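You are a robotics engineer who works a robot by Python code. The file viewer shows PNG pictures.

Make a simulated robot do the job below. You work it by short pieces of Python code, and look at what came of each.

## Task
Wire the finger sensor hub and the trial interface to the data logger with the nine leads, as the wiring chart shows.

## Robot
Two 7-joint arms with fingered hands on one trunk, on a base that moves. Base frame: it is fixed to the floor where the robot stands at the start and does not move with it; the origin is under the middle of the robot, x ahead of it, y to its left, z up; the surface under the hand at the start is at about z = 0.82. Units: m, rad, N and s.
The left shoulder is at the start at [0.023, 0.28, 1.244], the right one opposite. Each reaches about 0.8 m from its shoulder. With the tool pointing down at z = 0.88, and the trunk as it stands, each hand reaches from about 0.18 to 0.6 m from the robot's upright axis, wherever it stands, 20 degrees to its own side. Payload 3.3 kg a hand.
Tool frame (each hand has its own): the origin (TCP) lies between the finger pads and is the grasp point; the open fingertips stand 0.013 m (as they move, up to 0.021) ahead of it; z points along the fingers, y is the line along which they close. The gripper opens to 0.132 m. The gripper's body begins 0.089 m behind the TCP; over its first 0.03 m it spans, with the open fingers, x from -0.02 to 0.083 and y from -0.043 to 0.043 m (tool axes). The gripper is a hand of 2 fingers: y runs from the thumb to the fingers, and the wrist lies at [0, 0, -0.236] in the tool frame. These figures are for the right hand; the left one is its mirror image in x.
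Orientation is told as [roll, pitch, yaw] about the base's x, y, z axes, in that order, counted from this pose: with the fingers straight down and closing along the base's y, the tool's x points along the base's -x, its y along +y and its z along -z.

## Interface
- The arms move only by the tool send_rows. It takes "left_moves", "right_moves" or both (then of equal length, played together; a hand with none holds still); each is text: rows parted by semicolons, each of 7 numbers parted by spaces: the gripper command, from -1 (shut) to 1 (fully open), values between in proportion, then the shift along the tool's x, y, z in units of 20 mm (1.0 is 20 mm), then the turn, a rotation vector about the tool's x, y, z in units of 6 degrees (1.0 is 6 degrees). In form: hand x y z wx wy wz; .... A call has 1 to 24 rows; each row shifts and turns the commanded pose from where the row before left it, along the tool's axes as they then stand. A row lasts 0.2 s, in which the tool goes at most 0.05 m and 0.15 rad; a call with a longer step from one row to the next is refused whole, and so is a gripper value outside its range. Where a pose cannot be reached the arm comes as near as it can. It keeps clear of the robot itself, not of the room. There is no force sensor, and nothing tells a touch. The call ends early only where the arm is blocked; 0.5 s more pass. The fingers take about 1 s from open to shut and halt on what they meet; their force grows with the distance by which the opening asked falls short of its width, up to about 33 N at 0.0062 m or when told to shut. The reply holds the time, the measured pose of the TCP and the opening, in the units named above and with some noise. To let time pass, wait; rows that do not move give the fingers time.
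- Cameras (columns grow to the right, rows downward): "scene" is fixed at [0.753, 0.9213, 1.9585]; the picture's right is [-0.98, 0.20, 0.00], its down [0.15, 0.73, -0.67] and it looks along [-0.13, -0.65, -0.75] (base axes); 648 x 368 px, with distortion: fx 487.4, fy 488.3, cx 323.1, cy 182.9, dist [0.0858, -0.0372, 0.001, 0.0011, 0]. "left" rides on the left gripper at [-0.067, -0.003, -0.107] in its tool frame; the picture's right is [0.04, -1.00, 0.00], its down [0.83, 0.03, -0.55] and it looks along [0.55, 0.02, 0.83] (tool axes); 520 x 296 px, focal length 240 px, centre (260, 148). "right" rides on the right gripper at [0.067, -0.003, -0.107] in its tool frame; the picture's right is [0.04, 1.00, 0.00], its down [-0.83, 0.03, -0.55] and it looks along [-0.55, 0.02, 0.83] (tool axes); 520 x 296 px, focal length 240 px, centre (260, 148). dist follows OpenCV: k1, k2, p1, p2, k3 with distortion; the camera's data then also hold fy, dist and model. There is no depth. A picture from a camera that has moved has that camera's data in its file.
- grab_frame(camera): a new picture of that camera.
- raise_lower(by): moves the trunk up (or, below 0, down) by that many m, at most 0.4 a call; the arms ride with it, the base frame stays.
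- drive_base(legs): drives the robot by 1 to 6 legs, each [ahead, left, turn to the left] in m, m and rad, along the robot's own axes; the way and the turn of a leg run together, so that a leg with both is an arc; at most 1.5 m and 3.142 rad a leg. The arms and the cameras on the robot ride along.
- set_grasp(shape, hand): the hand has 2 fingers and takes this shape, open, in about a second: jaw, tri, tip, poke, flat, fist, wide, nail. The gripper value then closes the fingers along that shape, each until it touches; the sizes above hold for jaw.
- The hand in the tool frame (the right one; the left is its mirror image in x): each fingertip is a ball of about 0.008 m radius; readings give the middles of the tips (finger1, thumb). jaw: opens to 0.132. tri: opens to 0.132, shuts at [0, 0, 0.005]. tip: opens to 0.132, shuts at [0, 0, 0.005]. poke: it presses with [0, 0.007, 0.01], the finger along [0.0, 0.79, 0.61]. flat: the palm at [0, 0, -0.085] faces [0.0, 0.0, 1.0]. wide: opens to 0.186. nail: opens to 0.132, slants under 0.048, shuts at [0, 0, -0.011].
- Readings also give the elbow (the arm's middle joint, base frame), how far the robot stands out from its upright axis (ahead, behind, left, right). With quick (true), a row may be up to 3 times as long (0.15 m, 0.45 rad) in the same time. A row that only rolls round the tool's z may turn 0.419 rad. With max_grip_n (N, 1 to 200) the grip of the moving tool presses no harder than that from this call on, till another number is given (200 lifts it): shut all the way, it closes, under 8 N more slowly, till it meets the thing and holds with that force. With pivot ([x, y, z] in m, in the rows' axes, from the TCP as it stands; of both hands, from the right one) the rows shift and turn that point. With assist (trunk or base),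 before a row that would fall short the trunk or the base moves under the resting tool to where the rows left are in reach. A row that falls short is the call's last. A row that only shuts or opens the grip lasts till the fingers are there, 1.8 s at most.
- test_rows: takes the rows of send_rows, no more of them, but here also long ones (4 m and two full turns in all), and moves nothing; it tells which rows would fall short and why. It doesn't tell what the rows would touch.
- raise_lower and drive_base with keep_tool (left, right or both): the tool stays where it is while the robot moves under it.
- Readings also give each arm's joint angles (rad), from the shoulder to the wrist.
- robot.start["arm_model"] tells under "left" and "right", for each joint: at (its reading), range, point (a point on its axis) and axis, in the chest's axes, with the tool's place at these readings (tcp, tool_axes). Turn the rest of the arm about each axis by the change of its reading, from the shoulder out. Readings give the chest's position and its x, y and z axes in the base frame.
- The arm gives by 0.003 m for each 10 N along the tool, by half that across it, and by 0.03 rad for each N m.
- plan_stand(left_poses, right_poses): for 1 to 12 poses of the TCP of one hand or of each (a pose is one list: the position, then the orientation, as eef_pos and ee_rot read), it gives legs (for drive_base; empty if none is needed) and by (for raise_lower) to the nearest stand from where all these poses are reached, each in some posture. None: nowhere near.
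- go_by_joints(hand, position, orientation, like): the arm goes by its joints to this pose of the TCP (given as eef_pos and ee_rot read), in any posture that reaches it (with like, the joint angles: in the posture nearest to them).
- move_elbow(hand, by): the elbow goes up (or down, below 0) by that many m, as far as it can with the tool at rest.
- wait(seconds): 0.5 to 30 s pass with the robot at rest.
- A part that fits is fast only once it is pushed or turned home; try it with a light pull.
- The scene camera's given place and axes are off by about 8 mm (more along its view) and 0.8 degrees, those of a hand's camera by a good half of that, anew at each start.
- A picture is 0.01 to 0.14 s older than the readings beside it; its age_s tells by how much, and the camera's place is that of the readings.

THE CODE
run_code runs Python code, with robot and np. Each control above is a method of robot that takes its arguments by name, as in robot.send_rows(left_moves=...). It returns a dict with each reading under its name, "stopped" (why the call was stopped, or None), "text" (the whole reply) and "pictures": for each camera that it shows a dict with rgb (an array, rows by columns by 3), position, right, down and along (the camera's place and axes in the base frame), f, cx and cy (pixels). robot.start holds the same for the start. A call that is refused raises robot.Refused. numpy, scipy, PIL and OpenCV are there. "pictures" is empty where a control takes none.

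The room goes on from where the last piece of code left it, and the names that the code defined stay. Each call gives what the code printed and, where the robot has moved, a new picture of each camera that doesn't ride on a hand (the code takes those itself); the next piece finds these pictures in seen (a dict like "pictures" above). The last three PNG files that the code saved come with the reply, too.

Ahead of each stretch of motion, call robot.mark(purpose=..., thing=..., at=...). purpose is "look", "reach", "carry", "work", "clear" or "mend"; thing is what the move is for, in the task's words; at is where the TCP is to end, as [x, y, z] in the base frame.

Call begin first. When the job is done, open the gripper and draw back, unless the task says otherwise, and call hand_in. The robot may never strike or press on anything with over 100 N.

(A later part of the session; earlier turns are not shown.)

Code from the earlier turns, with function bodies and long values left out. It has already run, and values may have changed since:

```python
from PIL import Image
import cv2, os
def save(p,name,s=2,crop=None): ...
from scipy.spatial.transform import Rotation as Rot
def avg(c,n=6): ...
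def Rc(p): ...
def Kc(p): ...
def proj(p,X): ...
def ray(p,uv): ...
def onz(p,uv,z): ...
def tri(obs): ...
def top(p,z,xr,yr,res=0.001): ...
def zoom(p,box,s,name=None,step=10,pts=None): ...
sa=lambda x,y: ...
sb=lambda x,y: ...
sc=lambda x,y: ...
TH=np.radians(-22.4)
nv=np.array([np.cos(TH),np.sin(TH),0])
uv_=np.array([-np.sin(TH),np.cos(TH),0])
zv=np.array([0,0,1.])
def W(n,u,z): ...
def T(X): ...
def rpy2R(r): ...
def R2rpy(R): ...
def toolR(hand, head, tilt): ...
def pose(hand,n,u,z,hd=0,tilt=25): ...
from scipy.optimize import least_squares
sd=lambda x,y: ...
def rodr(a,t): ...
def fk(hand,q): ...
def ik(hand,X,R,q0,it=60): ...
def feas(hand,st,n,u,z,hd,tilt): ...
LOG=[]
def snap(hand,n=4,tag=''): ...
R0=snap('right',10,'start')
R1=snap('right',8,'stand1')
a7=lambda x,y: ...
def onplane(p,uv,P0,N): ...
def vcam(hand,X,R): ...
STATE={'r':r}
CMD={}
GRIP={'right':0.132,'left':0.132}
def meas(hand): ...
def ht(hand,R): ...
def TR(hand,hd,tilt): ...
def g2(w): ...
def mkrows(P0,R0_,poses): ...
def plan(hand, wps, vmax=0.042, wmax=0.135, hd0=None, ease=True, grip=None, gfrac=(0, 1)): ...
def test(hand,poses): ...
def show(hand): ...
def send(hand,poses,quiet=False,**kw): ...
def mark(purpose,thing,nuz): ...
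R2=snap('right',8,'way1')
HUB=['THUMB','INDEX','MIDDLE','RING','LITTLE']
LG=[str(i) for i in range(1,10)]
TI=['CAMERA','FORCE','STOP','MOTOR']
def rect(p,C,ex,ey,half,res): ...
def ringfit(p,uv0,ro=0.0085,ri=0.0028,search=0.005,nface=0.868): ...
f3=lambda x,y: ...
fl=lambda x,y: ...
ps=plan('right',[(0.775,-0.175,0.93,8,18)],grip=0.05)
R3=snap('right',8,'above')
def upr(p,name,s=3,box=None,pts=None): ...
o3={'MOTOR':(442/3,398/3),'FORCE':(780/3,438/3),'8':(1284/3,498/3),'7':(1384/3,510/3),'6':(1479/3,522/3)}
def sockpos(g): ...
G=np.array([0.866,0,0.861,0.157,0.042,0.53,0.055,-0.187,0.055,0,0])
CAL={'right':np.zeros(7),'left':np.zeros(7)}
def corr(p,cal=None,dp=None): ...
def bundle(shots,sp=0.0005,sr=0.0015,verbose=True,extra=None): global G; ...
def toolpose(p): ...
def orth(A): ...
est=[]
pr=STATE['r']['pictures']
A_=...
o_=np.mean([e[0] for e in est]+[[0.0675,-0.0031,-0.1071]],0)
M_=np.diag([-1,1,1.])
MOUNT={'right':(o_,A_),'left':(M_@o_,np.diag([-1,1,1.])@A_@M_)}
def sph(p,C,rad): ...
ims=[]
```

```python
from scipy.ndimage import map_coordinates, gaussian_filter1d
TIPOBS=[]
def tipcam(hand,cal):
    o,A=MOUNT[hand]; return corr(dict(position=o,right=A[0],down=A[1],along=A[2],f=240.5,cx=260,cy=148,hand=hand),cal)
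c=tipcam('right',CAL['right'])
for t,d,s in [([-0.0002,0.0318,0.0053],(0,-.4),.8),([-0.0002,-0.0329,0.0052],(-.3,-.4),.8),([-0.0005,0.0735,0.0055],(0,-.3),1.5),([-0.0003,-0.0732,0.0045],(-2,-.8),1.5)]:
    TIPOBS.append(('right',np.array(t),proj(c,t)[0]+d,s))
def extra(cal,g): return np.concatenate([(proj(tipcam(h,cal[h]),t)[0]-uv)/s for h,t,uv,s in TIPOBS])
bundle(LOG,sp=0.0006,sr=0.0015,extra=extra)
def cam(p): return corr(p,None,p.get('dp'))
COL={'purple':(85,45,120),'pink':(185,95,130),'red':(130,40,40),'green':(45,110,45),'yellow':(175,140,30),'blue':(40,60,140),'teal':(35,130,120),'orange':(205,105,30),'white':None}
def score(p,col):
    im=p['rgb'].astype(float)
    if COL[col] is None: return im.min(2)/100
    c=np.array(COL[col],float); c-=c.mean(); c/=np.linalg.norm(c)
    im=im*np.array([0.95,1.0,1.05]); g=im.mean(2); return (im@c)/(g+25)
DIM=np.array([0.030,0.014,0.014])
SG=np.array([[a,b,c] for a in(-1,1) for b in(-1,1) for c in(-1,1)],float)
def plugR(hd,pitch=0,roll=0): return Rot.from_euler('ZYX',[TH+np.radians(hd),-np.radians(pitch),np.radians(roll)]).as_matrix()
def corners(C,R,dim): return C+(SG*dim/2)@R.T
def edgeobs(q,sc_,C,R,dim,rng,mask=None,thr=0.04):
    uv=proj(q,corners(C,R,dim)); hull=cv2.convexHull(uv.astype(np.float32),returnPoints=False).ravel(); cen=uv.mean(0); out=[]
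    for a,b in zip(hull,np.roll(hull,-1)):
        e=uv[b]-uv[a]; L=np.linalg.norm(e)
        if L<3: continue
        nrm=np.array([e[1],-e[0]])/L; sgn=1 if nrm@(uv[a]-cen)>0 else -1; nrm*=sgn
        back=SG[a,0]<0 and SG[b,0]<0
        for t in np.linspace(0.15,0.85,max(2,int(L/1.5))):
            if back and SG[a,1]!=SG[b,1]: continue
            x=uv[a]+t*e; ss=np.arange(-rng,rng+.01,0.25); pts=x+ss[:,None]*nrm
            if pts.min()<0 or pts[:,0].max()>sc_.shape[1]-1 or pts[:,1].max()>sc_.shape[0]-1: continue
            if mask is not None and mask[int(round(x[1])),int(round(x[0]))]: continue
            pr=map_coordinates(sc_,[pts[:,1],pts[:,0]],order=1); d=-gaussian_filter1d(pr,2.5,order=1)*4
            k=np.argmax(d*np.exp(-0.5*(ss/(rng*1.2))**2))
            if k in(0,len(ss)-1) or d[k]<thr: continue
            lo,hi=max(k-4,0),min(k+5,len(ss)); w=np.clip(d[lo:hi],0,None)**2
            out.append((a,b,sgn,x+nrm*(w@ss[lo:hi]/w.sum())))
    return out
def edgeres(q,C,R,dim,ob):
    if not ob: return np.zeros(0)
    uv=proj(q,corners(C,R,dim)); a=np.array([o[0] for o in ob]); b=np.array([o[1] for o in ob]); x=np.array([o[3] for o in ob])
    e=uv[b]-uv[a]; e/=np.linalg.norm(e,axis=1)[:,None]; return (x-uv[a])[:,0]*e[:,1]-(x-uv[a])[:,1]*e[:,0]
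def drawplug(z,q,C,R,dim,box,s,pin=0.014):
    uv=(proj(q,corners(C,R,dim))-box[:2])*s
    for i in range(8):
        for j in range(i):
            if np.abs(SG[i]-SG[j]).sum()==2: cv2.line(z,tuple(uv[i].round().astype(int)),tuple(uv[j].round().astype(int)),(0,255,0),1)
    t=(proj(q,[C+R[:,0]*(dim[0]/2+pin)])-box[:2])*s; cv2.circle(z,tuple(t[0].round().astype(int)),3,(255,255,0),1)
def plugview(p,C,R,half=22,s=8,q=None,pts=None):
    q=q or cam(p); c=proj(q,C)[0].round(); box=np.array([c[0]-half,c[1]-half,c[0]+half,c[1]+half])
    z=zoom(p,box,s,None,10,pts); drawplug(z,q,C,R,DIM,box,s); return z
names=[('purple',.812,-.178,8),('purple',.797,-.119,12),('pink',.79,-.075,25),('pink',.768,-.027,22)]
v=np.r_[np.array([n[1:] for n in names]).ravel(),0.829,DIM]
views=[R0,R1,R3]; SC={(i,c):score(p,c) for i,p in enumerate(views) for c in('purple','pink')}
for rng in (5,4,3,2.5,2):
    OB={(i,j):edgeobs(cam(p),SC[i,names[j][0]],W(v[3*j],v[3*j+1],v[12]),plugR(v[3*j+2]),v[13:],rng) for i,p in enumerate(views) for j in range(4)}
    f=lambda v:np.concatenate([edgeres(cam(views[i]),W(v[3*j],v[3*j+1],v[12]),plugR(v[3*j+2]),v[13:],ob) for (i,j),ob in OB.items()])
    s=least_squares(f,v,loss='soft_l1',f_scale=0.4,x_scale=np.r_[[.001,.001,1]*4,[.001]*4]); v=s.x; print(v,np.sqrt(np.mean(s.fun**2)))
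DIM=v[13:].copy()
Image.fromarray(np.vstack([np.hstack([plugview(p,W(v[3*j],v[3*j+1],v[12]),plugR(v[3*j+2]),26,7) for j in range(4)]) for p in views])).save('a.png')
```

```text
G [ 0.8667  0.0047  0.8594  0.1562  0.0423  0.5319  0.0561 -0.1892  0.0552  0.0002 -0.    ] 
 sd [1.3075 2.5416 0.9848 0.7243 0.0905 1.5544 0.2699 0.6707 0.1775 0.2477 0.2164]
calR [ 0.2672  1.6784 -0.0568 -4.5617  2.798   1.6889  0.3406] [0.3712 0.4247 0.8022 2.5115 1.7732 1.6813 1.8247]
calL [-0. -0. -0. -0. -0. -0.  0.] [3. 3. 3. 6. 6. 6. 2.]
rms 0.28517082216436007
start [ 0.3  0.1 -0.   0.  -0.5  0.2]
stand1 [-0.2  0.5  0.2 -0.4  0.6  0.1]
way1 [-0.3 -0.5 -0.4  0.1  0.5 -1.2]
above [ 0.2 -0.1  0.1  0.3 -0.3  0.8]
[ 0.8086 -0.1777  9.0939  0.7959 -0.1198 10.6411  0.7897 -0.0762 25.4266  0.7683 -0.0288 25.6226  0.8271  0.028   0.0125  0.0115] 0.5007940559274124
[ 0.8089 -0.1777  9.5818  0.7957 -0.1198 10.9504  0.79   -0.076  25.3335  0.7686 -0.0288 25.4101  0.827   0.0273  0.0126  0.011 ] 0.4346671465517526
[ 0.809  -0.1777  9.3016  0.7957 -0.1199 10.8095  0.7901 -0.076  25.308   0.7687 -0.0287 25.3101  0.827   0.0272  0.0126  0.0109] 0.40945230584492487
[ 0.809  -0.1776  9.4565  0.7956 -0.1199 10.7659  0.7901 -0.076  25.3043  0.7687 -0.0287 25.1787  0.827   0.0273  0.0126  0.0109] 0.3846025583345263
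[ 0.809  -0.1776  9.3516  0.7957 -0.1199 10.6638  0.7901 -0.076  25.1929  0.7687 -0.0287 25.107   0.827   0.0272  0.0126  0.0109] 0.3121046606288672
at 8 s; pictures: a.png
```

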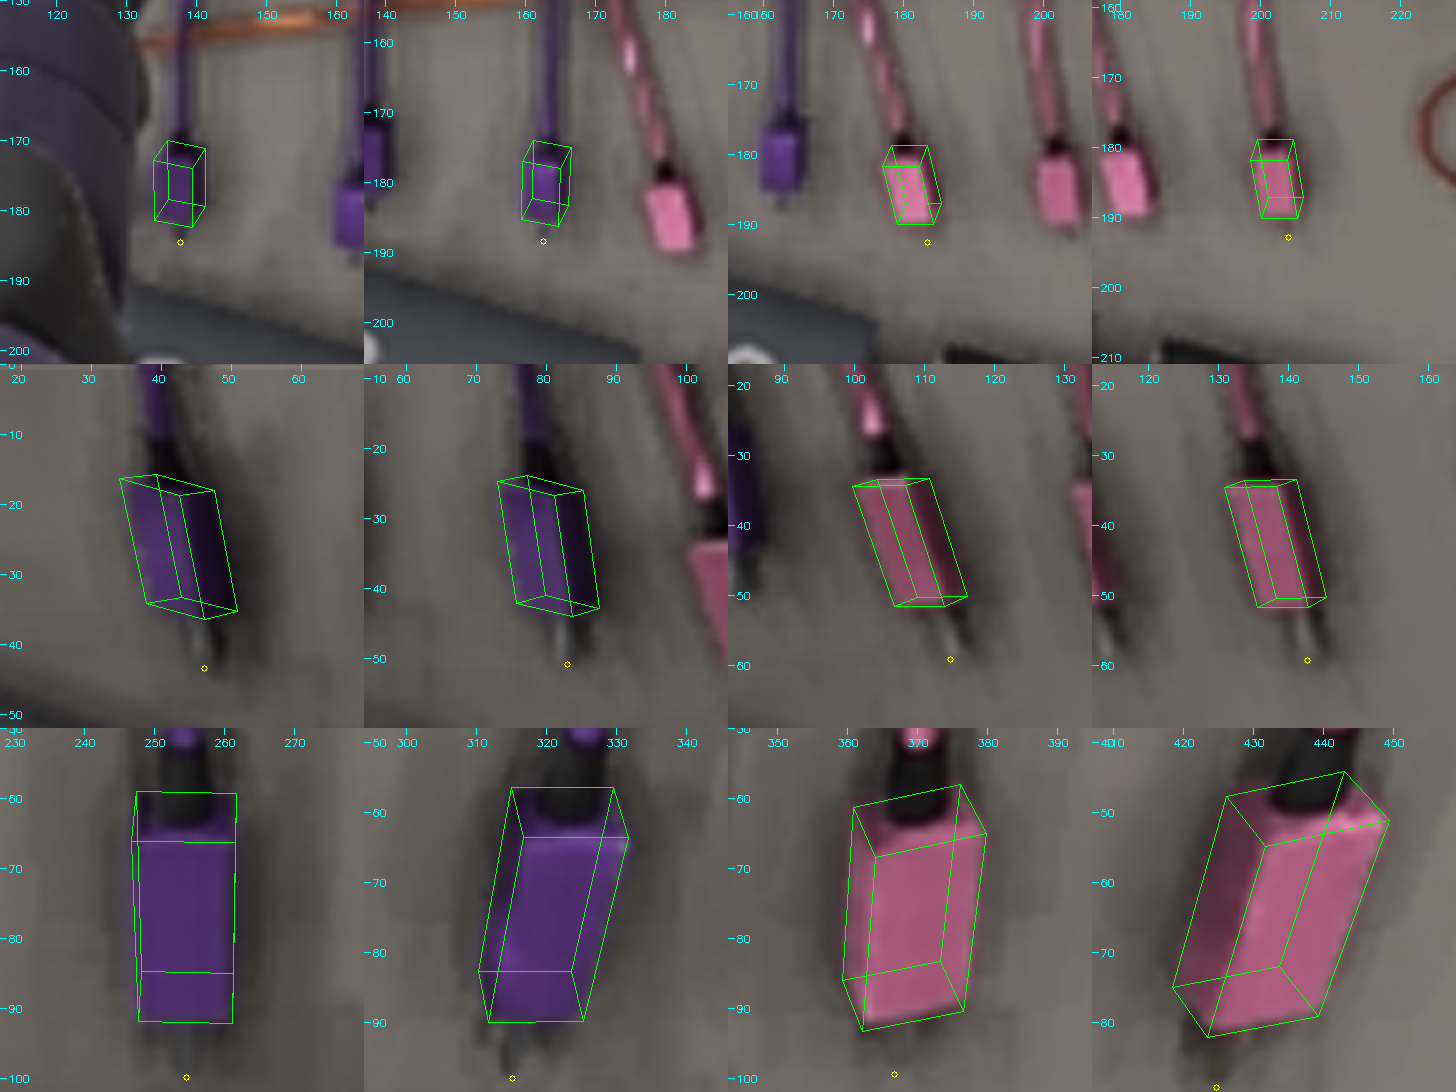

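```python
c=tipcam('right',CAL['right'])
for nm,uv in [('dist thumb',(173,139)),('dist f',(358,142)),('mid th',(102,179)),('mid f',(410,190)),('open dist th',(103.5,137.5)),('open mid th',(90,186))]:
    print(nm,[onplane(c,uv,np.array([x,0,0]),np.array([1.,0,0]))[0].round(4) for x in (0.009,0.012)])
# table height from the boxes' lower edge
q=cam(R3); print(T(onplane(q,[(370/3,307/3),(880/3,377/3),(1078/3,402/3),(1550/3,463/3)],W(G[0],0,0),nv)))
print(T(np.array([sockpos(G)[k] for k in TI])))
```

```text
dist thumb [array([ 0.009 , -0.0396, -0.0164]), array([ 0.012 , -0.0377, -0.0212])]
dist f [array([ 0.009 ,  0.045 , -0.0132]), array([ 0.012 ,  0.0426, -0.0182])]
mid th [array([ 0.009 , -0.0557, -0.0444]), array([ 0.012 , -0.0529, -0.0478])]
mid f [array([ 0.009 ,  0.0529, -0.045 ]), array([ 0.012 ,  0.05  , -0.0483])]
open dist th [array([ 0.009 , -0.0699, -0.0172]), array([ 0.012 , -0.0664, -0.022 ])]
open mid th [array([ 0.009 , -0.0577, -0.0481]), array([ 0.012 , -0.0548, -0.0513])]
[[ 0.8667 -0.3058  0.8245]
 [ 0.8667 -0.1242  0.8248]
 [ 0.8667 -0.044   0.8238]
 [ 0.8667  0.1749  0.8218]]
[[ 0.8679 -0.1065  0.8594]
 [ 0.8682 -0.1617  0.8594]
 [ 0.8684 -0.2168  0.8594]
 [ 0.8687 -0.272   0.8594]]
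at 8 s; pictures: none, as the robot has not moved
```

```python
ZP=0.827; TILT=18; ZB=0.8298
def bestpose(hand,p=None):
    # tool pose from the readings, and from the picture where there is one
    X,R=meas(hand)
    if p is None: return X,R
    X2,R2_=toolpose(p); return (X+X2)/2,orth(R+R2_)
def graspT(hand,n,u,hd,tilt=None,back=0.001,zb=None):
    tilt=TILT if tilt is None else tilt
    R=TR(hand,hd,tilt); B=W(n,u,ZB if zb is None else zb)-plugR(hd)[:,0]*back
    return np.r_[T(B-R@[0,-0.0003,0.005]),hd,tilt]
def bias(hand,p=None):
    X,R=bestpose(hand,p); return T(X-CMD[hand][0])
b=bias('right',R3); print(b)
g=graspT('right',0.809,-0.1776,9.3); g[:3]-=b*0.7; print(g)
ps=plan('right',[g+[-0.006,0,0.03,0,0],g],grip=0.028,gfrac=(0,0.7),vmax=0.035)
send('right',ps)
R4=snap('right',6,'grasp open'); upr(R4,'a.png'); print(bias('right',R4),T(bestpose('right',R4)[0]),STATE['r']['right_fingertips'])
```

```text
[-0.0003 -0.001   0.0019]
[ 0.8067 -0.177   0.8332  9.3    18.    ]
right t 9.6 pos [ 0.8057 -0.1777  0.8354] hd,tilt [ 9.4 18.2] meas-cmd mm [-1.  -0.6  2.2] deg [ 0.1 -0.1  0.1] grip 0.0255 q [ 1.79  1.39 -2.35  1.69 -0.71 -0.18  0.47] stopped None
[-0.0012 -0.0004  0.0013] [ 0.8055 -0.1775  0.8345] [[-0.0006, 0.0191, 0.0051], [-0.0001, -0.02, 0.0047]]
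at 10 s; pictures: scene, a.png
```

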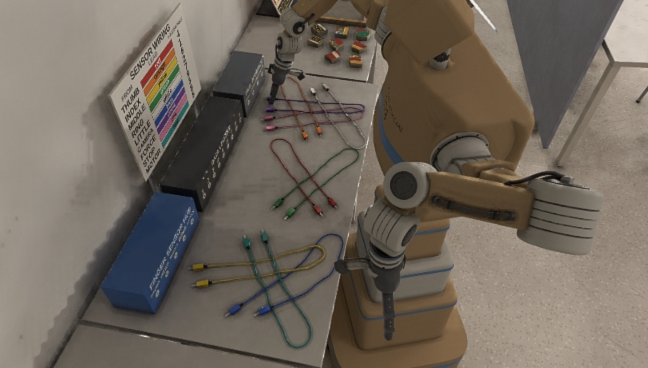

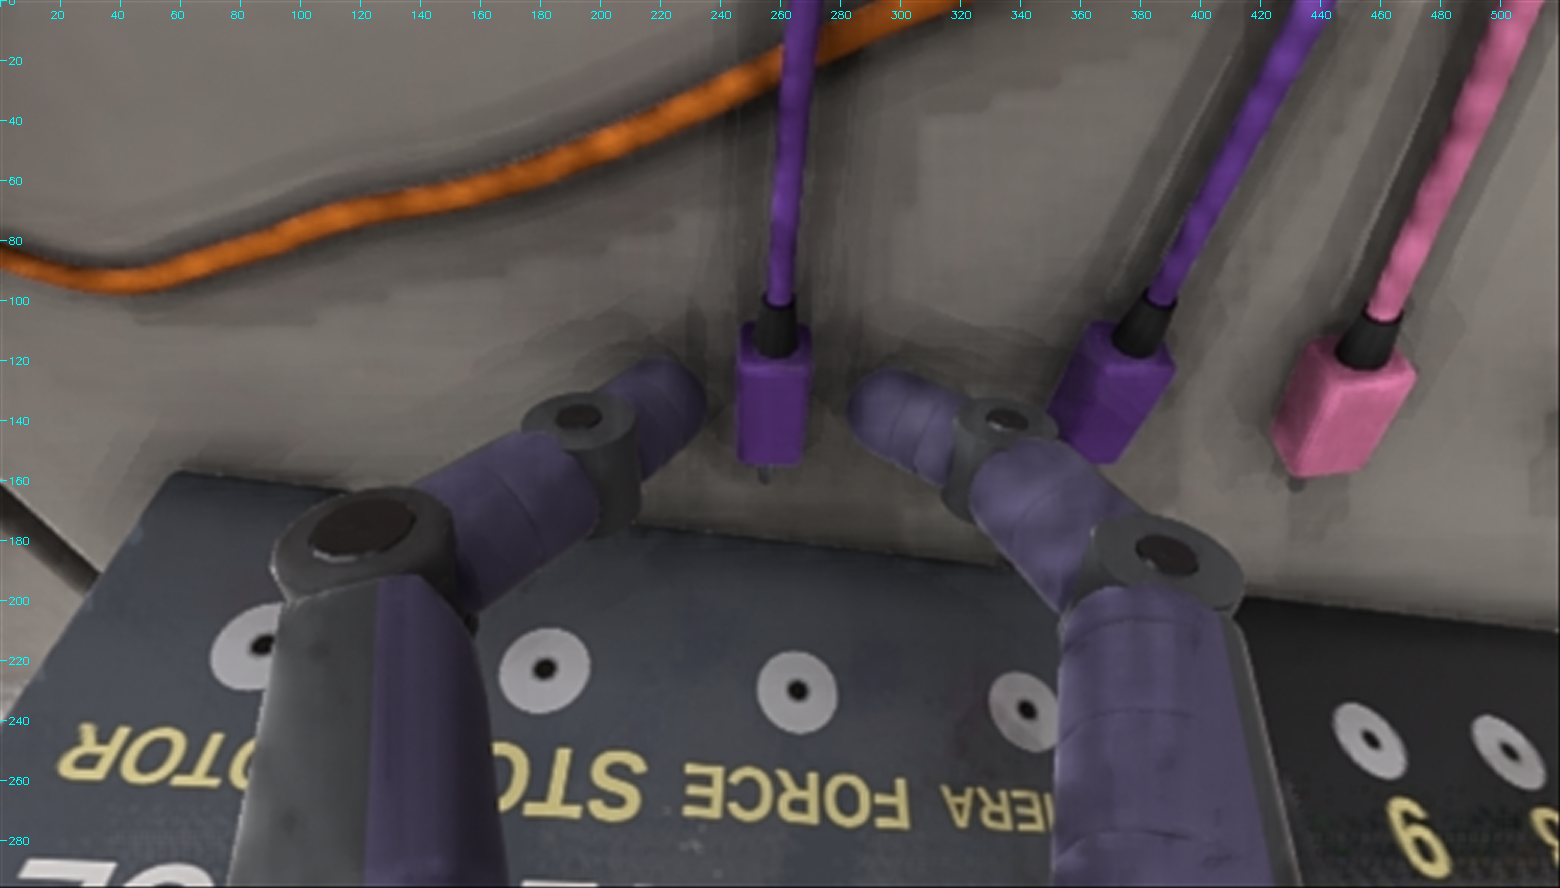

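```python
def detect(p,thr=0.93,skip=(),verbose=False):
    q=cam(p); S=sockpos(G); p['obs']={}
    for k,X in S.items():
        if k in skip: continue
        d=X-q['position']
        if d@q['along']<0.05 or d@nv<0.03: continue
        uv=proj(q,[X+uv_*0.011,X-uv_*0.011,X+zv*0.011,X-zv*0.011])
        if uv.min()<1 or uv[:,0].max()>518 or uv[:,1].max()>294: continue
        if np.linalg.norm(uv[0]-uv[1])<6 or np.linalg.norm(uv[2]-uv[3])<6: continue
        o,s=ringfit(q,proj(q,X)[0],ro=0.009,ri=0.0023,search=0.004,nface=float(X@nv))
        if verbose: print(k,round(s,3),(o-proj(q,X)[0]).round(1),end='; ')
        if s>thr: p['obs'][k]=o
detect(R4,verbose=True); print()
bundle(LOG,sp=0.0006,sr=0.0015,extra=extra)
views=[R1,R3,R4]; SC={(i,c):score(p,c) for i,p in enumerate(views) for c in('purple','pink')}
for rng in (3,2.5,2):
    OB={(i,j):edgeobs(cam(p),SC[i,names[j][0]],W(v[3*j],v[3*j+1],v[12]),plugR(v[3*j+2]),v[13:],rng) for i,p in enumerate(views) for j in range(4) if (i,j)!=(2,1)}
    f=lambda v:np.concatenate([edgeres(cam(views[i]),W(v[3*j],v[3*j+1],v[12]),plugR(v[3*j+2]),v[13:],ob) for (i,j),ob in OB.items()])
    s=least_squares(f,v,loss='soft_l1',f_scale=0.4,x_scale=np.r_[[.001,.001,1]*4,[.001]*4]); v=s.x; print(v,np.sqrt(np.mean(s.fun**2)))
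DIM=v[13:].copy()
Image.fromarray(np.hstack([plugview(R4,W(v[3*j],v[3*j+1],v[12]),plugR(v[3*j+2]),40,10) for j in (0,2)])).save('a.png')
q=cam(R4); print(T(onplane(q,[(178/3,470/3),(640/3,523/3),(1010/3,567/3),(1250/3,596/3),(1550/3,628/3)],W(G[0]+0.001,0,0),nv)))
```

```text
8 0.964 [ 0.8 -1.6]; 9 0.97 [ 1.2 -1.4]; CAMERA 0.842 [ 1.5 -1.8]; FORCE 0.928 [ 1.7 -1.6]; STOP 0.919 [ 2.  -1.6]; MOTOR 0.65 [ 0.3 -1.6]; 
G [ 0.8661  0.0047  0.8591  0.1565  0.0423  0.5323  0.0562 -0.1889  0.0551  0.0002 -0.    ] 
 sd [1.1153 2.5302 0.8266 0.6908 0.0782 1.4335 0.2617 0.6013 0.1562 0.247  0.2153]
calR [ 0.1002  1.8349 -0.1118 -5.7866  1.6742  1.2183  0.4138] [0.3619 0.395  0.8005 2.1992 1.6879 1.6474 1.798 ]
calL [-0.  0.  0. -0.  0.  0. -0.] [3. 3. 3. 6. 6. 6. 2.]
rms 0.3268360325194378
start [ 0.4  0.1  0.1 -0.2 -0.8  0.4]
stand1 [-0.2  0.5  0.2 -0.4  0.7  0.2]
way1 [-0.2 -0.3 -0.6 -0.   0.7 -1.6]
above [ 0.1  0.2 -0.2  0.   0.1  0.9]
grasp open [ 0.  -0.5  0.4  1.  -0.5  0. ]
[ 0.8087 -0.1785  9.9319  0.7954 -0.1194 10.9787  0.7896 -0.0757 26.3812  0.7685 -0.028  25.304   0.8261  0.0274  0.0125  0.011 ] 0.5550714790613874
[ 0.8086 -0.1788 10.1046  0.7955 -0.1194 10.7157  0.7894 -0.0757 26.5992  0.7685 -0.0279 25.0359  0.826   0.0274  0.0124  0.0111] 0.5850389127137566
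[ 0.8085 -0.1788 10.0318  0.7954 -0.1194 10.6202  0.7894 -0.0757 26.5813  0.7685 -0.0279 25.1352  0.826   0.0274  0.0124  0.0111] 0.4422923116061152
[[ 0.8671 -0.3052  0.8207]
 [ 0.8671 -0.2013  0.8204]
 [ 0.8671 -0.1027  0.8207]
 [ 0.8671 -0.0298  0.821 ]
 [ 0.8671  0.0745  0.8199]]
at 10 s; pictures: a.png
```

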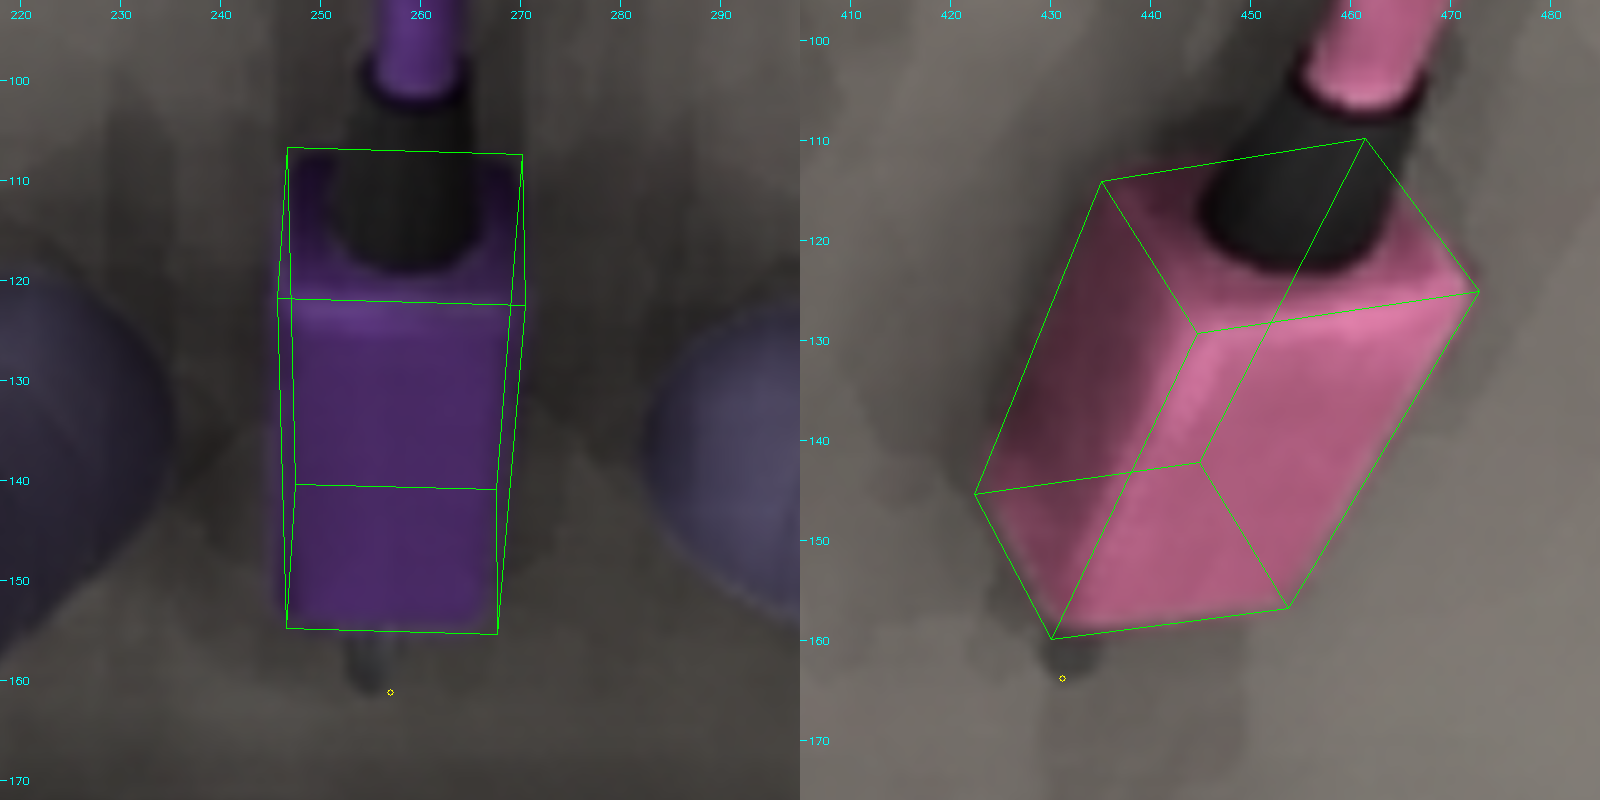

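```python
def ringfit2(q,X,ro=0.0095,rng=0.003):
    g=q['rgb'].astype(float).mean(2); c=np.zeros(2); th=np.linspace(0,2*np.pi,48,endpoint=False); D=np.c_[np.cos(th),np.sin(th)]
    for it,rg in enumerate((rng,0.002,0.0015)):
        rr=np.arange(ro-rg-.001,ro+rg+.001,0.0001); pts=c+rr[None,:,None]*D[:,None,:]
        uv=proj(q,X+pts.reshape(-1,2)[:,:1]*uv_+pts.reshape(-1,2)[:,1:]*zv)
        pr=map_coordinates(g,[uv[:,1],uv[:,0]],order=3,mode='nearest').reshape(len(th),-1)
        d=-gaussian_filter1d(pr,4,axis=1,order=1); k=d.argmax(1); mx=d.max(1); ok=(k>3)&(k<len(rr)-4)&(mx>0.3*np.percentile(mx,80))
        if ok.sum()<16: return None,0,0
        E=(c+rr[k][:,None]*D)[ok]
        s=least_squares(lambda v:(np.linalg.norm(E-v[:2],axis=1)-v[2])*1000,np.r_[c,ro],loss='cauchy',f_scale=0.15,x_scale=.001); c=s.x[:2]
    return proj(q,X+c[0]*uv_+c[1]*zv)[0],s.x[2],(np.abs(s.fun)<0.3).sum()/len(th)
S=sockpos(G)
for p in (R2,R3,R4):
    for k in ['8','9','FORCE','STOP','MOTOR']:
        q=cam(p); uv=proj(q,S[k])[0]
        if uv.min()>10 and uv[0]<510 and uv[1]<290:
            o,rad,fr=ringfit2(q,S[k])
            if o is not None: print(p['tag'],k,(o-uv).round(2),round(rad*1000,2),round(fr,2),None if k not in p['obs'] else (o-p['obs'][k]).round(2))
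Image.fromarray(rect(cam(R4),S['FORCE']-uv_*0.027,-uv_,-zv,(0.045,0.02),0.00006)).save('b.png')
X,R=CMD['right']
r=send('right',[(X-zv*0.001,R,0.016),(X-zv*0.001,R,0.0)])
R5=snap('right',6,'closed'); upr(R5,'a.png',6,(160,70,360,200)); print(r['right_fingertips'])
```

```text
way1 8 [ 0.02 -0.06] 9.2 0.46 [ 0.02 -0.04]
way1 9 [0.05 0.06] 9.46 0.79 [ 0.02 -0.01]
way1 FORCE [0.01 0.02] 9.17 0.81 [0.04 0.04]
way1 STOP [ 0.06 -0.04] 9.14 0.88 [ 0.03 -0.01]
above 8 [-0.04 -0.03] 9.38 0.81 [-0.05 -0.03]
above 9 [ 0.16 -0.12] 9.18 0.67 None
above FORCE [-0.01 -0.01] 9.2 0.98 [-0.05 -0.04]
above STOP [-1.47 -0.89] 8.68 0.23 None
above MOTOR [ 0.01 -0.07] 9.23 1.0 [ 0.05 -0.04]
grasp open 8 [-0.19 -0.01] 9.24 0.98 [-0.08  0.05]
grasp open 9 [-0.06 -0.08] 9.23 0.96 [-0.19 -0.12]
grasp open FORCE [ 0.16 -0.46] 9.19 1.0 None
grasp open STOP [ 0.36 -0.65] 9.21 1.0 None
grasp open MOTOR [ 0.51 -0.9 ] 9.17 0.56 None
right t 10.8 pos [ 0.8062 -0.18    0.8362] hd,tilt [ 9.3 18.3] meas-cmd mm [-0.4 -3.   4. ] deg [-0.2 -0.3  0. ] grip 0.0068 q [ 1.8   1.39 -2.35  1.69 -0.72 -0.18  0.47] stopped None
[[-0.0003, 0.0119, 0.0061], [0.0, -0.0148, 0.0061]]
at 11 s; pictures: scene, b.png, a.png
```

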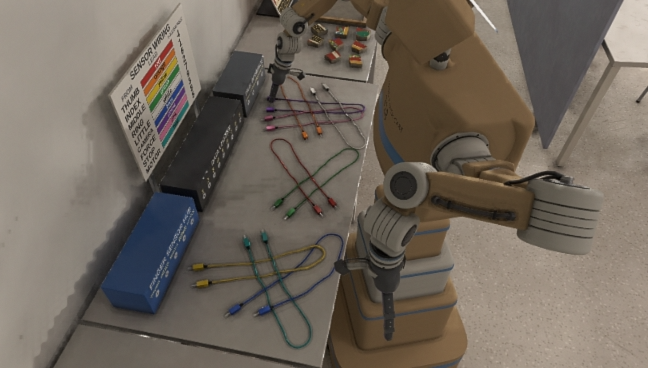

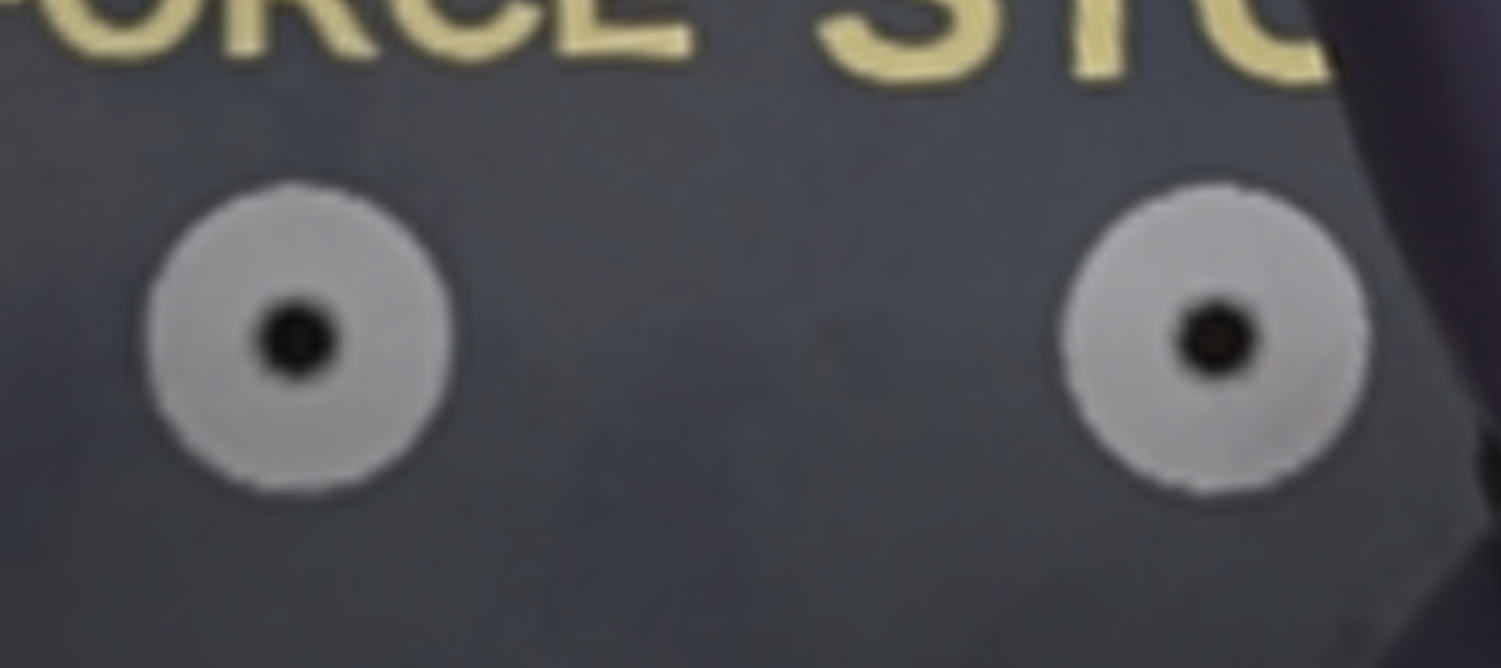

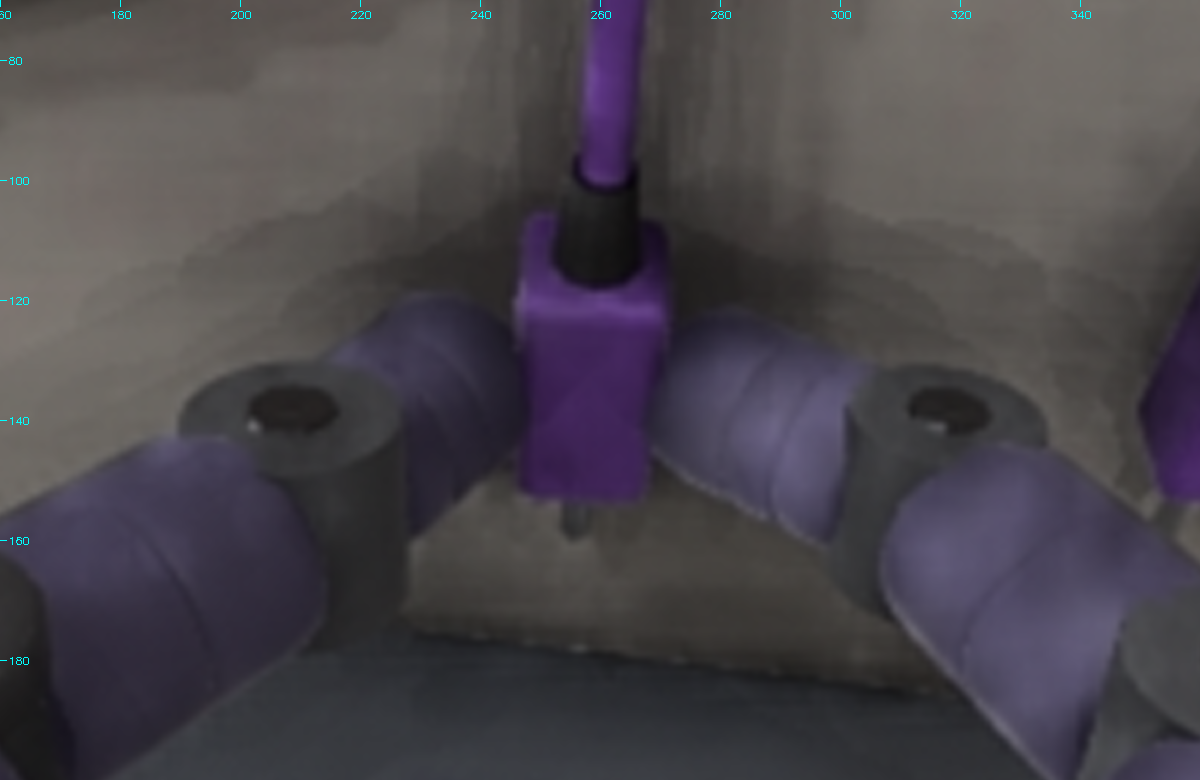

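```python
def detect(p,thr=0.7,skip=(),verbose=False,rng=0.003):
    q=cam(p); S=sockpos(G); p['obs']={}
    for k,X in S.items():
        if k in skip: continue
        d=X-q['position']
        if d@q['along']<0.05 or d@nv<0.03: continue
        uv=proj(q,[X+uv_*0.011,X-uv_*0.011,X+zv*0.011,X-zv*0.011])
        if uv.min()<1 or uv[:,0].max()>518 or uv[:,1].max()>294: continue
        sz=min(np.linalg.norm(uv[0]-uv[1]),np.linalg.norm(uv[2]-uv[3]))
        if sz<7: continue
        o,rad,fr=ringfit2(q,X,0.0092,rng)
        if o is None: continue
        ok=fr>thr and abs(rad-0.0092)<(0.0003 if sz<15 else 0.00015)
        if verbose: print(k,round(fr,2),round(rad*1e3,2),(o-proj(q,X)[0]).round(1),'*' if ok else '',end='; ')
        if ok: p['obs'][k]=o
    if verbose: print()
for p in (R4,R5): detect(p,verbose=True)
bundle(LOG,sp=0.0006,sr=0.0015,extra=extra)
ZP=0.826
def fitplug(p,col,n,u,hd,z=None,rngs=(6,4,3,2),q=None):
    q=q or cam(p); sc_=score(p,col); v=np.array([n,u,hd],float); z=ZP if z is None else z
    for rng in rngs:
        ob=edgeobs(q,sc_,W(v[0],v[1],z),plugR(v[2]),DIM,rng)
        v0=v.copy()
        s=least_squares(lambda v:np.r_[edgeres(q,W(v[0],v[1],z),plugR(v[2]),DIM,ob),(v-v0)/[.01,.01,20]],v,loss='soft_l1',f_scale=0.3,x_scale=[.001,.001,1]); v=s.x
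    return v,len(ob),np.sqrt(np.mean(s.fun**2))
ims=[]
for p in (R4,R5):
    w,n_,e=fitplug(p,'purple',.8085,-.1788,10); print(w,n_,e); ims.append(plugview(p,W(w[0],w[1],ZP),plugR(w[2]),40,10))
    print('tool',T(toolpose(p)[0]+p['dp'][:3]))
Image.fromarray(np.hstack(ims)).save('a.png')
```

```text
8 0.98 9.24 [-0.2 -0. ] *; 9 0.96 9.23 [-0.1 -0.1] *; CAMERA 0.81 9.16 [-0.  -0.3] *; FORCE 1.0 9.19 [ 0.2 -0.5] *; STOP 1.0 9.21 [ 0.4 -0.6] *; MOTOR 0.56 9.17 [ 0.5 -0.9] ; 
8 0.88 9.28 [ 1.4 -0. ] *; 9 0.94 9.25 [1.3 0. ] *; CAMERA 0.42 9.24 [1.2 0.1] ; FORCE 1.0 9.22 [1.1 0. ] *; STOP 0.75 9.22 [1.2 0. ] *; MOTOR 1.0 9.17 [1.5 0.1] *; 
G [ 0.8659  0.0056  0.8589  0.1567  0.0422  0.5322  0.0561 -0.1886  0.0551  0.0002 -0.    ] 
 sd [1.0147 2.3602 0.7303 0.6281 0.0727 1.3218 0.2498 0.4877 0.1375 0.2384 0.1832]
calR [ 0.0749  1.8982 -0.1174 -6.2794  1.4548  1.8633  0.7303] [0.3546 0.3694 0.7985 1.9313 1.6151 1.4505 1.7474]
calL [-0. -0. -0.  0. -0.  0. -0.] [3. 3. 3. 6. 6. 6. 2.]
rms 0.32209738587724135
start [ 0.4  0.1  0.1 -0.2 -1.   0.4]
stand1 [-0.2  0.6  0.2 -0.2  0.8  0.3]
way1 [-0.2 -0.2 -0.7  0.4  0.6 -1.2]
above [ 0.2  0.4 -0.3  0.3  0.   1.1]
grasp open [-0.1 -0.4  0.7 -0.1 -0.2  0.5]
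closed [-0.1 -0.5 -0.1  0.1  0.  -1.1]
[ 0.8086 -0.1791  8.7898] 78 0.21550738792004615
tool [ 0.8054 -0.1777  0.8343]
[ 0.8088 -0.1798  9.0092] 76 0.4000344601531645
tool [ 0.8063 -0.1787  0.835 ]
at 11 s; pictures: a.png
```

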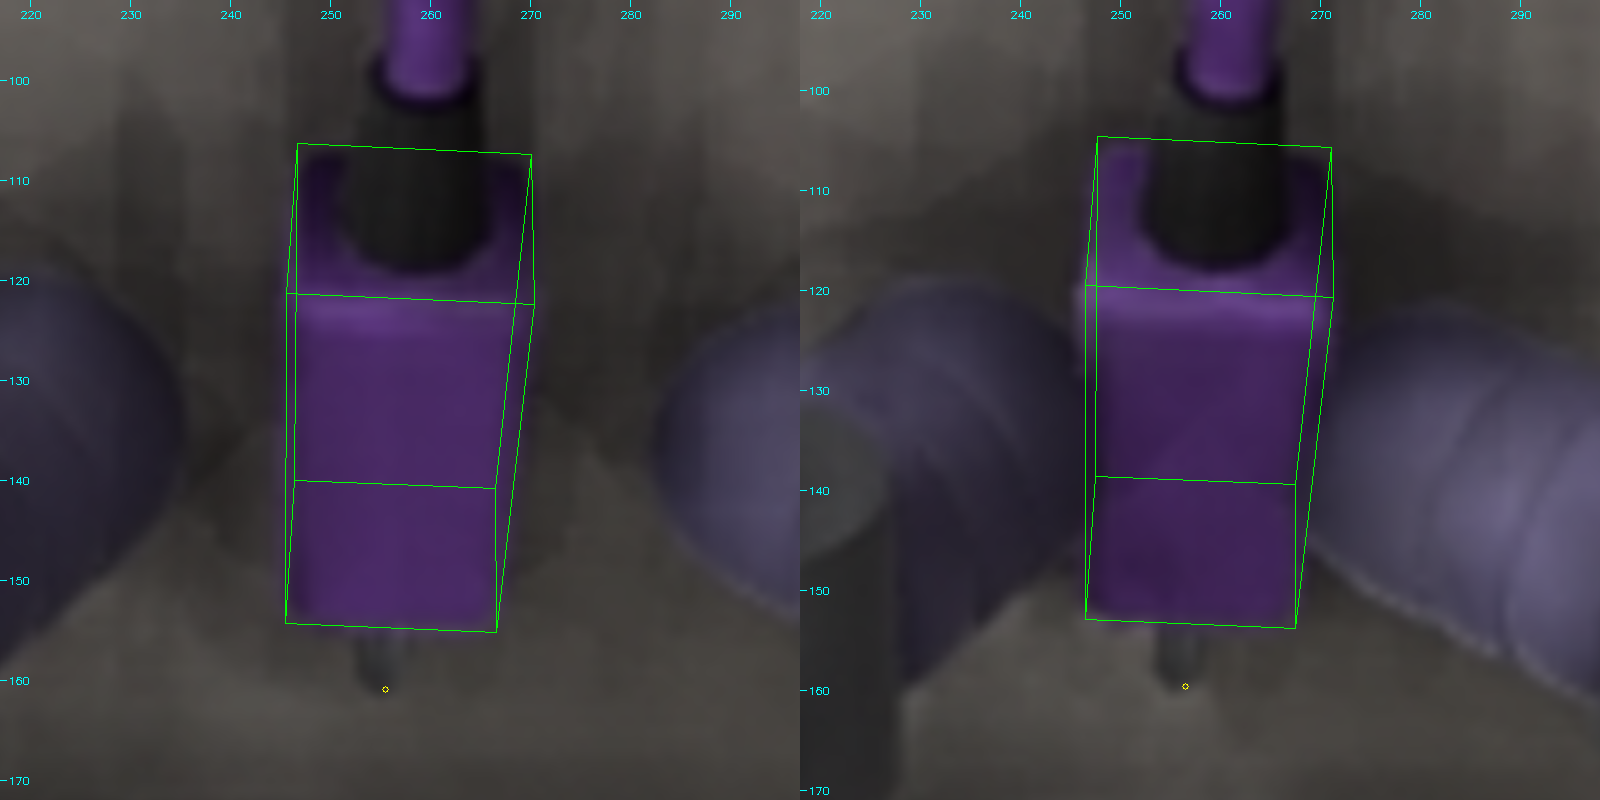

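```python
PIN=0.012; LH=0.014
HELD={}
def truetool(p):
    # tool pose from the corrected camera of a picture
    q=cam(p); c=tipcam(p['hand'],CAL[p['hand']]); Rt=Rc(q).T@Rc(c); return q['position']-Rt@c['position'],Rt
def sethold(hand,p,w,z=None):
    X,R=truetool(p); HELD[hand]=(R.T@(W(w[0],w[1],ZP if z is None else z)-X),R.T@plugR(w[2]))
def insT(hand,k,gap):
    # tool pose (n,u,z,heading,tilt) that puts the pin's tip gap before socket k
    Ct,Rt=HELD[hand]; hd=np.degrees(G[1]); Rp=plugR(hd); R=Rp@Rt.T; h,t=ht(hand,R); R=TR(hand,h,t)
    tip=sockpos(G)[k]-Rp[:,0]*gap
    return np.r_[T(tip-R@(Ct+Rt[:,0]*(LH+PIN))),h,t]
sethold('right',R5,w); print(HELD['right'])
b=T(truetool(R4)[0])-(T(CMD['right'][0])+[0,0,0.001]); print('bias',b)
tg=insT('right','FORCE',0.010); tg[:3]-=b; print(tg)
mark('carry','purple lead',tg)
cur=np.r_[T(CMD['right'][0]),ht('right',CMD['right'][1])]
ps=plan('right',[cur+[0.002,0.002,0.02,-2,0],tg],vmax=0.02)
send('right',ps)
R6=snap('right',6,'pre'); upr(R6,'a.png',6,(160,70,360,230)); detect(R6,verbose=True)
```

```text
(array([ 0.0006, -0.0014,  0.0093]), array([[-0.9499, -0.0071, -0.3124],
       [-0.0057,  1.    , -0.0054],
       [ 0.3125, -0.0033, -0.9499]]))
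bias [-0.0012 -0.0007  0.0011]
[ 0.8306 -0.1592  0.8668  0.6486 18.2068]
right t 12.3 pos [ 0.8278 -0.1595  0.8682] hd,tilt [ 0.8 17.9] meas-cmd mm [-2.7 -0.3  1.4] deg [0.2 0.3 0.1] grip 0.0092 q [ 1.76  1.32 -2.15  1.68 -0.91 -0.2   0.69] stopped None
9 0.92 9.22 [-1.1  1. ] *; CAMERA 0.33 10.65 [-4.4 -3.7] ; FORCE 0.94 9.2 [-1.6  1. ] *; STOP 0.15 8.33 [1.  0.1] ; MOTOR 1.0 9.17 [-2.  1.] *;
at 12 s; pictures: scene, a.png
```

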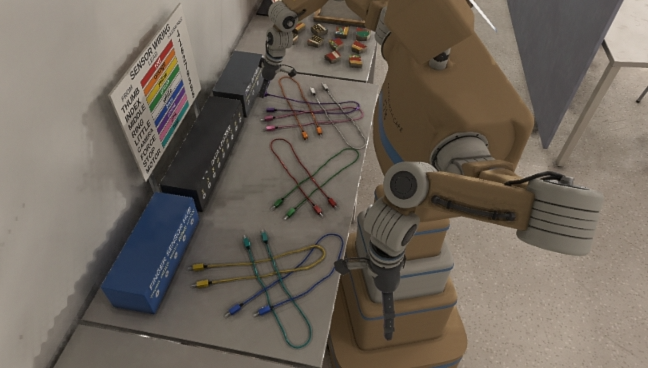

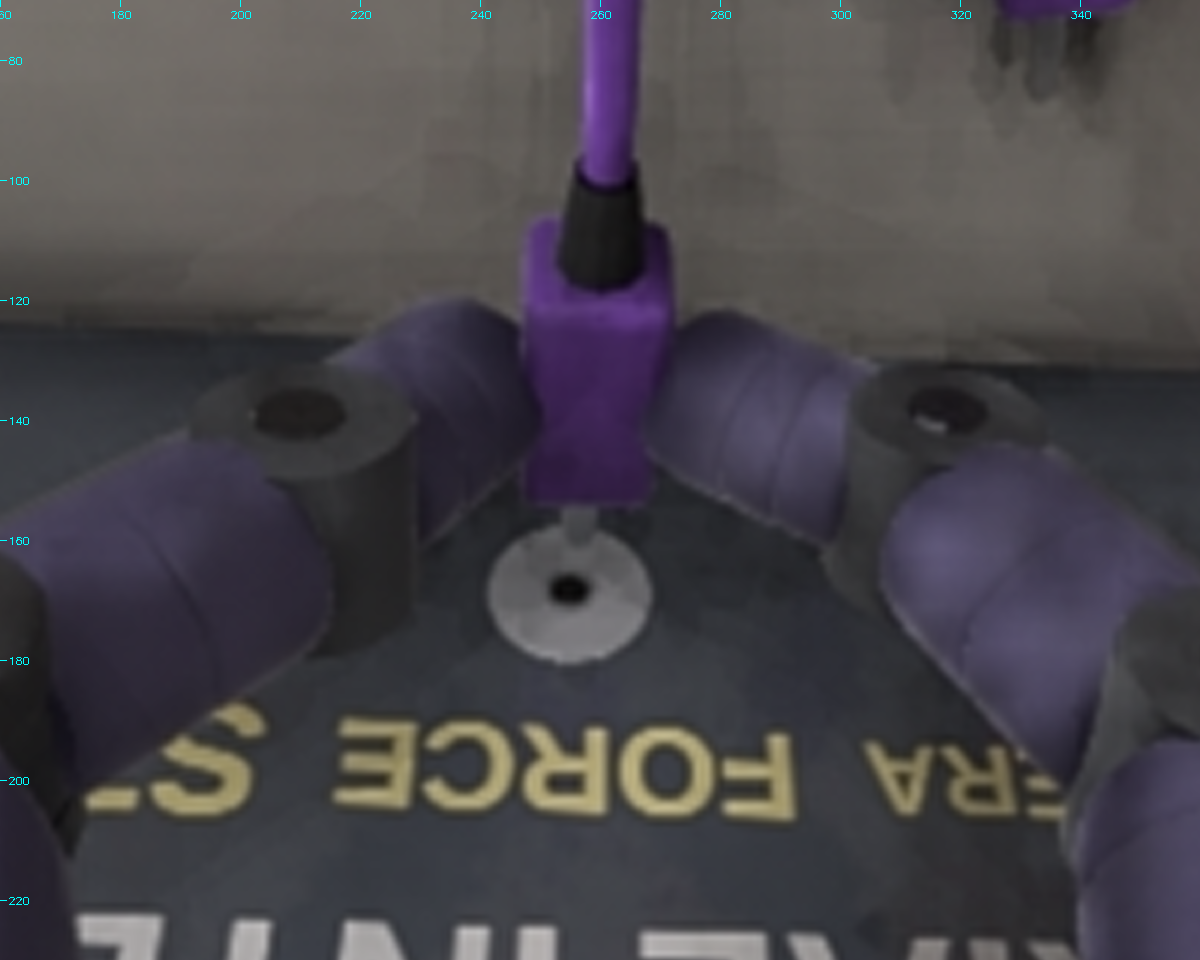

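```python
def quick(p,sp=0.0007,sr=0.0015):
    # pose correction of one picture from its sockets, all else held
    if not p.get('obs'): p['dp']=np.zeros(6); return
    S=sockpos(G); ks=list(p['obs']); P_=np.array([S[k] for k in ks]); O=np.array([p['obs'][k] for k in ks]); w=p.get('w',1)
    s=least_squares(lambda dp:np.r_[((proj(corr(p,None,dp),P_)-O)/0.15).ravel(),dp/np.r_[[sp*w]*3,[sr*w]*3]],np.zeros(6),x_scale=.001,loss='soft_l1',f_scale=2); p['dp']=s.x
    return np.abs(proj(cam(p),P_)-O).max()
def fithold(p,col,rngs=(3,2,2),sdep=0.0004,spitch=3.0):
    hand=p['hand']; q=tipcam(hand,CAL[hand]); q['rgb']=p['rgb']; sc_=score(p,col); C0,R0_=HELD[hand]
    d=C0-q['position']; d/=np.linalg.norm(d); e=np.cross([0,1.,0],d); e/=np.linalg.norm(e); B=np.array([[0,1.,0],e,d])
    mask=np.zeros(sc_.shape,bool); tv=proj(q,[[0,0,0.005]])[0,1]; mask[int(tv-9):int(tv+13)]=True
    P_=lambda v:(C0+v[:3]@B,R0_@Rot.from_euler('ZY',[v[3],-v[4]],degrees=True).as_matrix())
    v=np.zeros(5)
    for rng in rngs:
        ob=edgeobs(q,sc_,*P_(v),DIM,rng,mask)
        s=least_squares(lambda v:np.r_[edgeres(q,*P_(v),DIM,ob)/0.6,v/[.003,.003,sdep,5,spitch]],v,loss='soft_l1',f_scale=1,x_scale=[.001]*3+[1,1]); v=s.x
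    return P_(v),v
def offset(p,k,held=None):
    Ct,Rt=held or HELD[p['hand']]; X,R=truetool(p); ax=R@Rt[:,0]; tip=X+R@Ct+ax*(LH+PIN); Rp=plugR(np.degrees(G[1]))
    a=Rp.T@ax; return Rp.T@(tip-sockpos(G)[k]),np.degrees([np.arctan2(a[1],a[0]),np.arcsin(a[2])])
def heldview(p,k=None,held=None,half=42,s=10):
    Ct,Rt=held or HELD[p['hand']]; X,R=truetool(p); q=cam(p); C=X+R@Ct; c=proj(q,C)[0].round()+[0,8]; box=np.array([c[0]-half,c[1]-half,c[0]+half,c[1]+half])
    z=zoom(p,box,s,None,10,None if k is None else proj(q,sockpos(G)[k])); drawplug(z,q,C,R@Rt,DIM,box,s); return z
bundle(LOG,sp=0.0006,sr=0.0015,extra=extra)
sethold('right',R5,fitplug(R5,'purple',.8085,-.1788,10)[0])
print('ref',fithold(R5,'purple')[1]); h,v_=fithold(R6,'purple'); print('now',v_)
print(offset(R6,'FORCE'),offset(R6,'FORCE',h))
Image.fromarray(heldview(R6,'FORCE',h)).save('a.png')
```

```text
G [ 0.866   0.005   0.8592  0.1564  0.0422  0.5319  0.0561 -0.1889  0.0551  0.0002 -0.    ] 
 sd [0.9938 2.296  0.7026 0.6079 0.0708 1.2913 0.2474 0.4666 0.1356 0.2357 0.1727]
calR [ 0.1596  1.8213 -0.2138 -5.7126  2.0647  1.5706  0.594 ] [0.3513 0.3631 0.7972 1.8564 1.5789 1.4059 1.7234]
calL [-0.  0. -0. -0. -0. -0.  0.] [3. 3. 3. 6. 6. 6. 2.]
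rms 0.340498493679984
start [ 0.4  0.1  0.1 -0.1 -0.8  0.4]
stand1 [-0.2  0.6  0.2 -0.3  0.7  0.2]
way1 [-0.2 -0.3 -0.5  0.2  0.6 -1.2]
above [ 0.1  0.2 -0.1  0.3 -0.1  1.1]
grasp open [-0.1 -0.7  0.9 -0.1 -0.2  0.5]
closed [-0.1 -0.7  0.1  0.1 -0.1 -1.1]
pre [ 0.2  0.8 -0.5  0.1  0.1  0.1]
ref [-0.      0.0002 -0.      0.0414  1.3279]
now [ 0.0003 -0.0003  0.0001  0.3759  0.1523]
(array([-0.0104,  0.0007, -0.0012]), array([ 0.0406, -0.2177])) (array([-0.0102,  0.0012, -0.001 ]), array([ 0.4152, -0.0623]))
at 12 s; pictures: a.png
```

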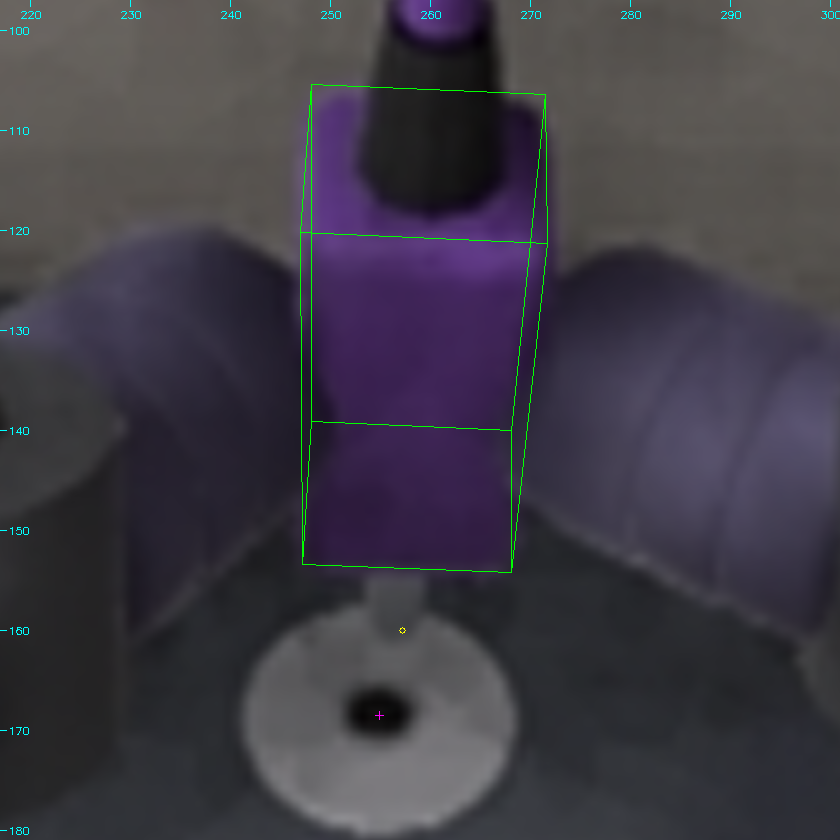

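```python
NAX=plugR(np.degrees(G[1]))
def rel(hand,steps,**kw):
    # steps: (dn,du,dz[,grip]) cumulative from the commanded pose, along the socket axes
    X,R=CMD[hand]; return send(hand,[(X+NAX@np.array(s[:3]),R,s[3] if len(s)>3 else GRIP[hand]) for s in steps],**kw)
HELD['right']=h
mark('work','purple lead',insT('right','FORCE',-PIN))
rel('right',[(0.005,-0.0009,0.0011),(0.010,-0.0009,0.0011),(0.015,-0.0009,0.0011)])
def look(hand,col,k,tag='',name='a.png'):
    p=snap(hand,5,tag); detect(p,skip=(k,)+tuple(USED)); e=quick(p); h,v_=fithold(p,col); o,a=offset(p,k,h)
    print(tag,'obs',list(p['obs']),'slip',(v_*[1e3,1e3,1e3,1,1]).round(1),'tip mm',(o*1000).round(1),'ang',a.round(1),'bias',(T(truetool(p)[0]-CMD[hand][0])*1000).round(1))
    if name: Image.fromarray(heldview(p,k,h)).save(name)
    return p,h,o,a
USED=[]
R7,h,o,a=look('right','purple','FORCE','enter')
```

```text
right t 13.4 pos [ 0.8419 -0.1606  0.8679] hd,tilt [ 0.9 18. ] meas-cmd mm [-3.7 -0.6 -0. ] deg [0.2 0.2 0.3] grip 0.0092 q [ 1.75  1.28 -2.15  1.6  -0.9  -0.16  0.67] stopped None
enter obs ['9', 'MOTOR'] slip [ 0.   0.2 -0.   0.7  0.8] tip mm [ 3.6  0.3 -0.3] ang [1.2 0.7] bias [-3.  -0.7 -0.2]
at 13 s; pictures: scene, a.png
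```

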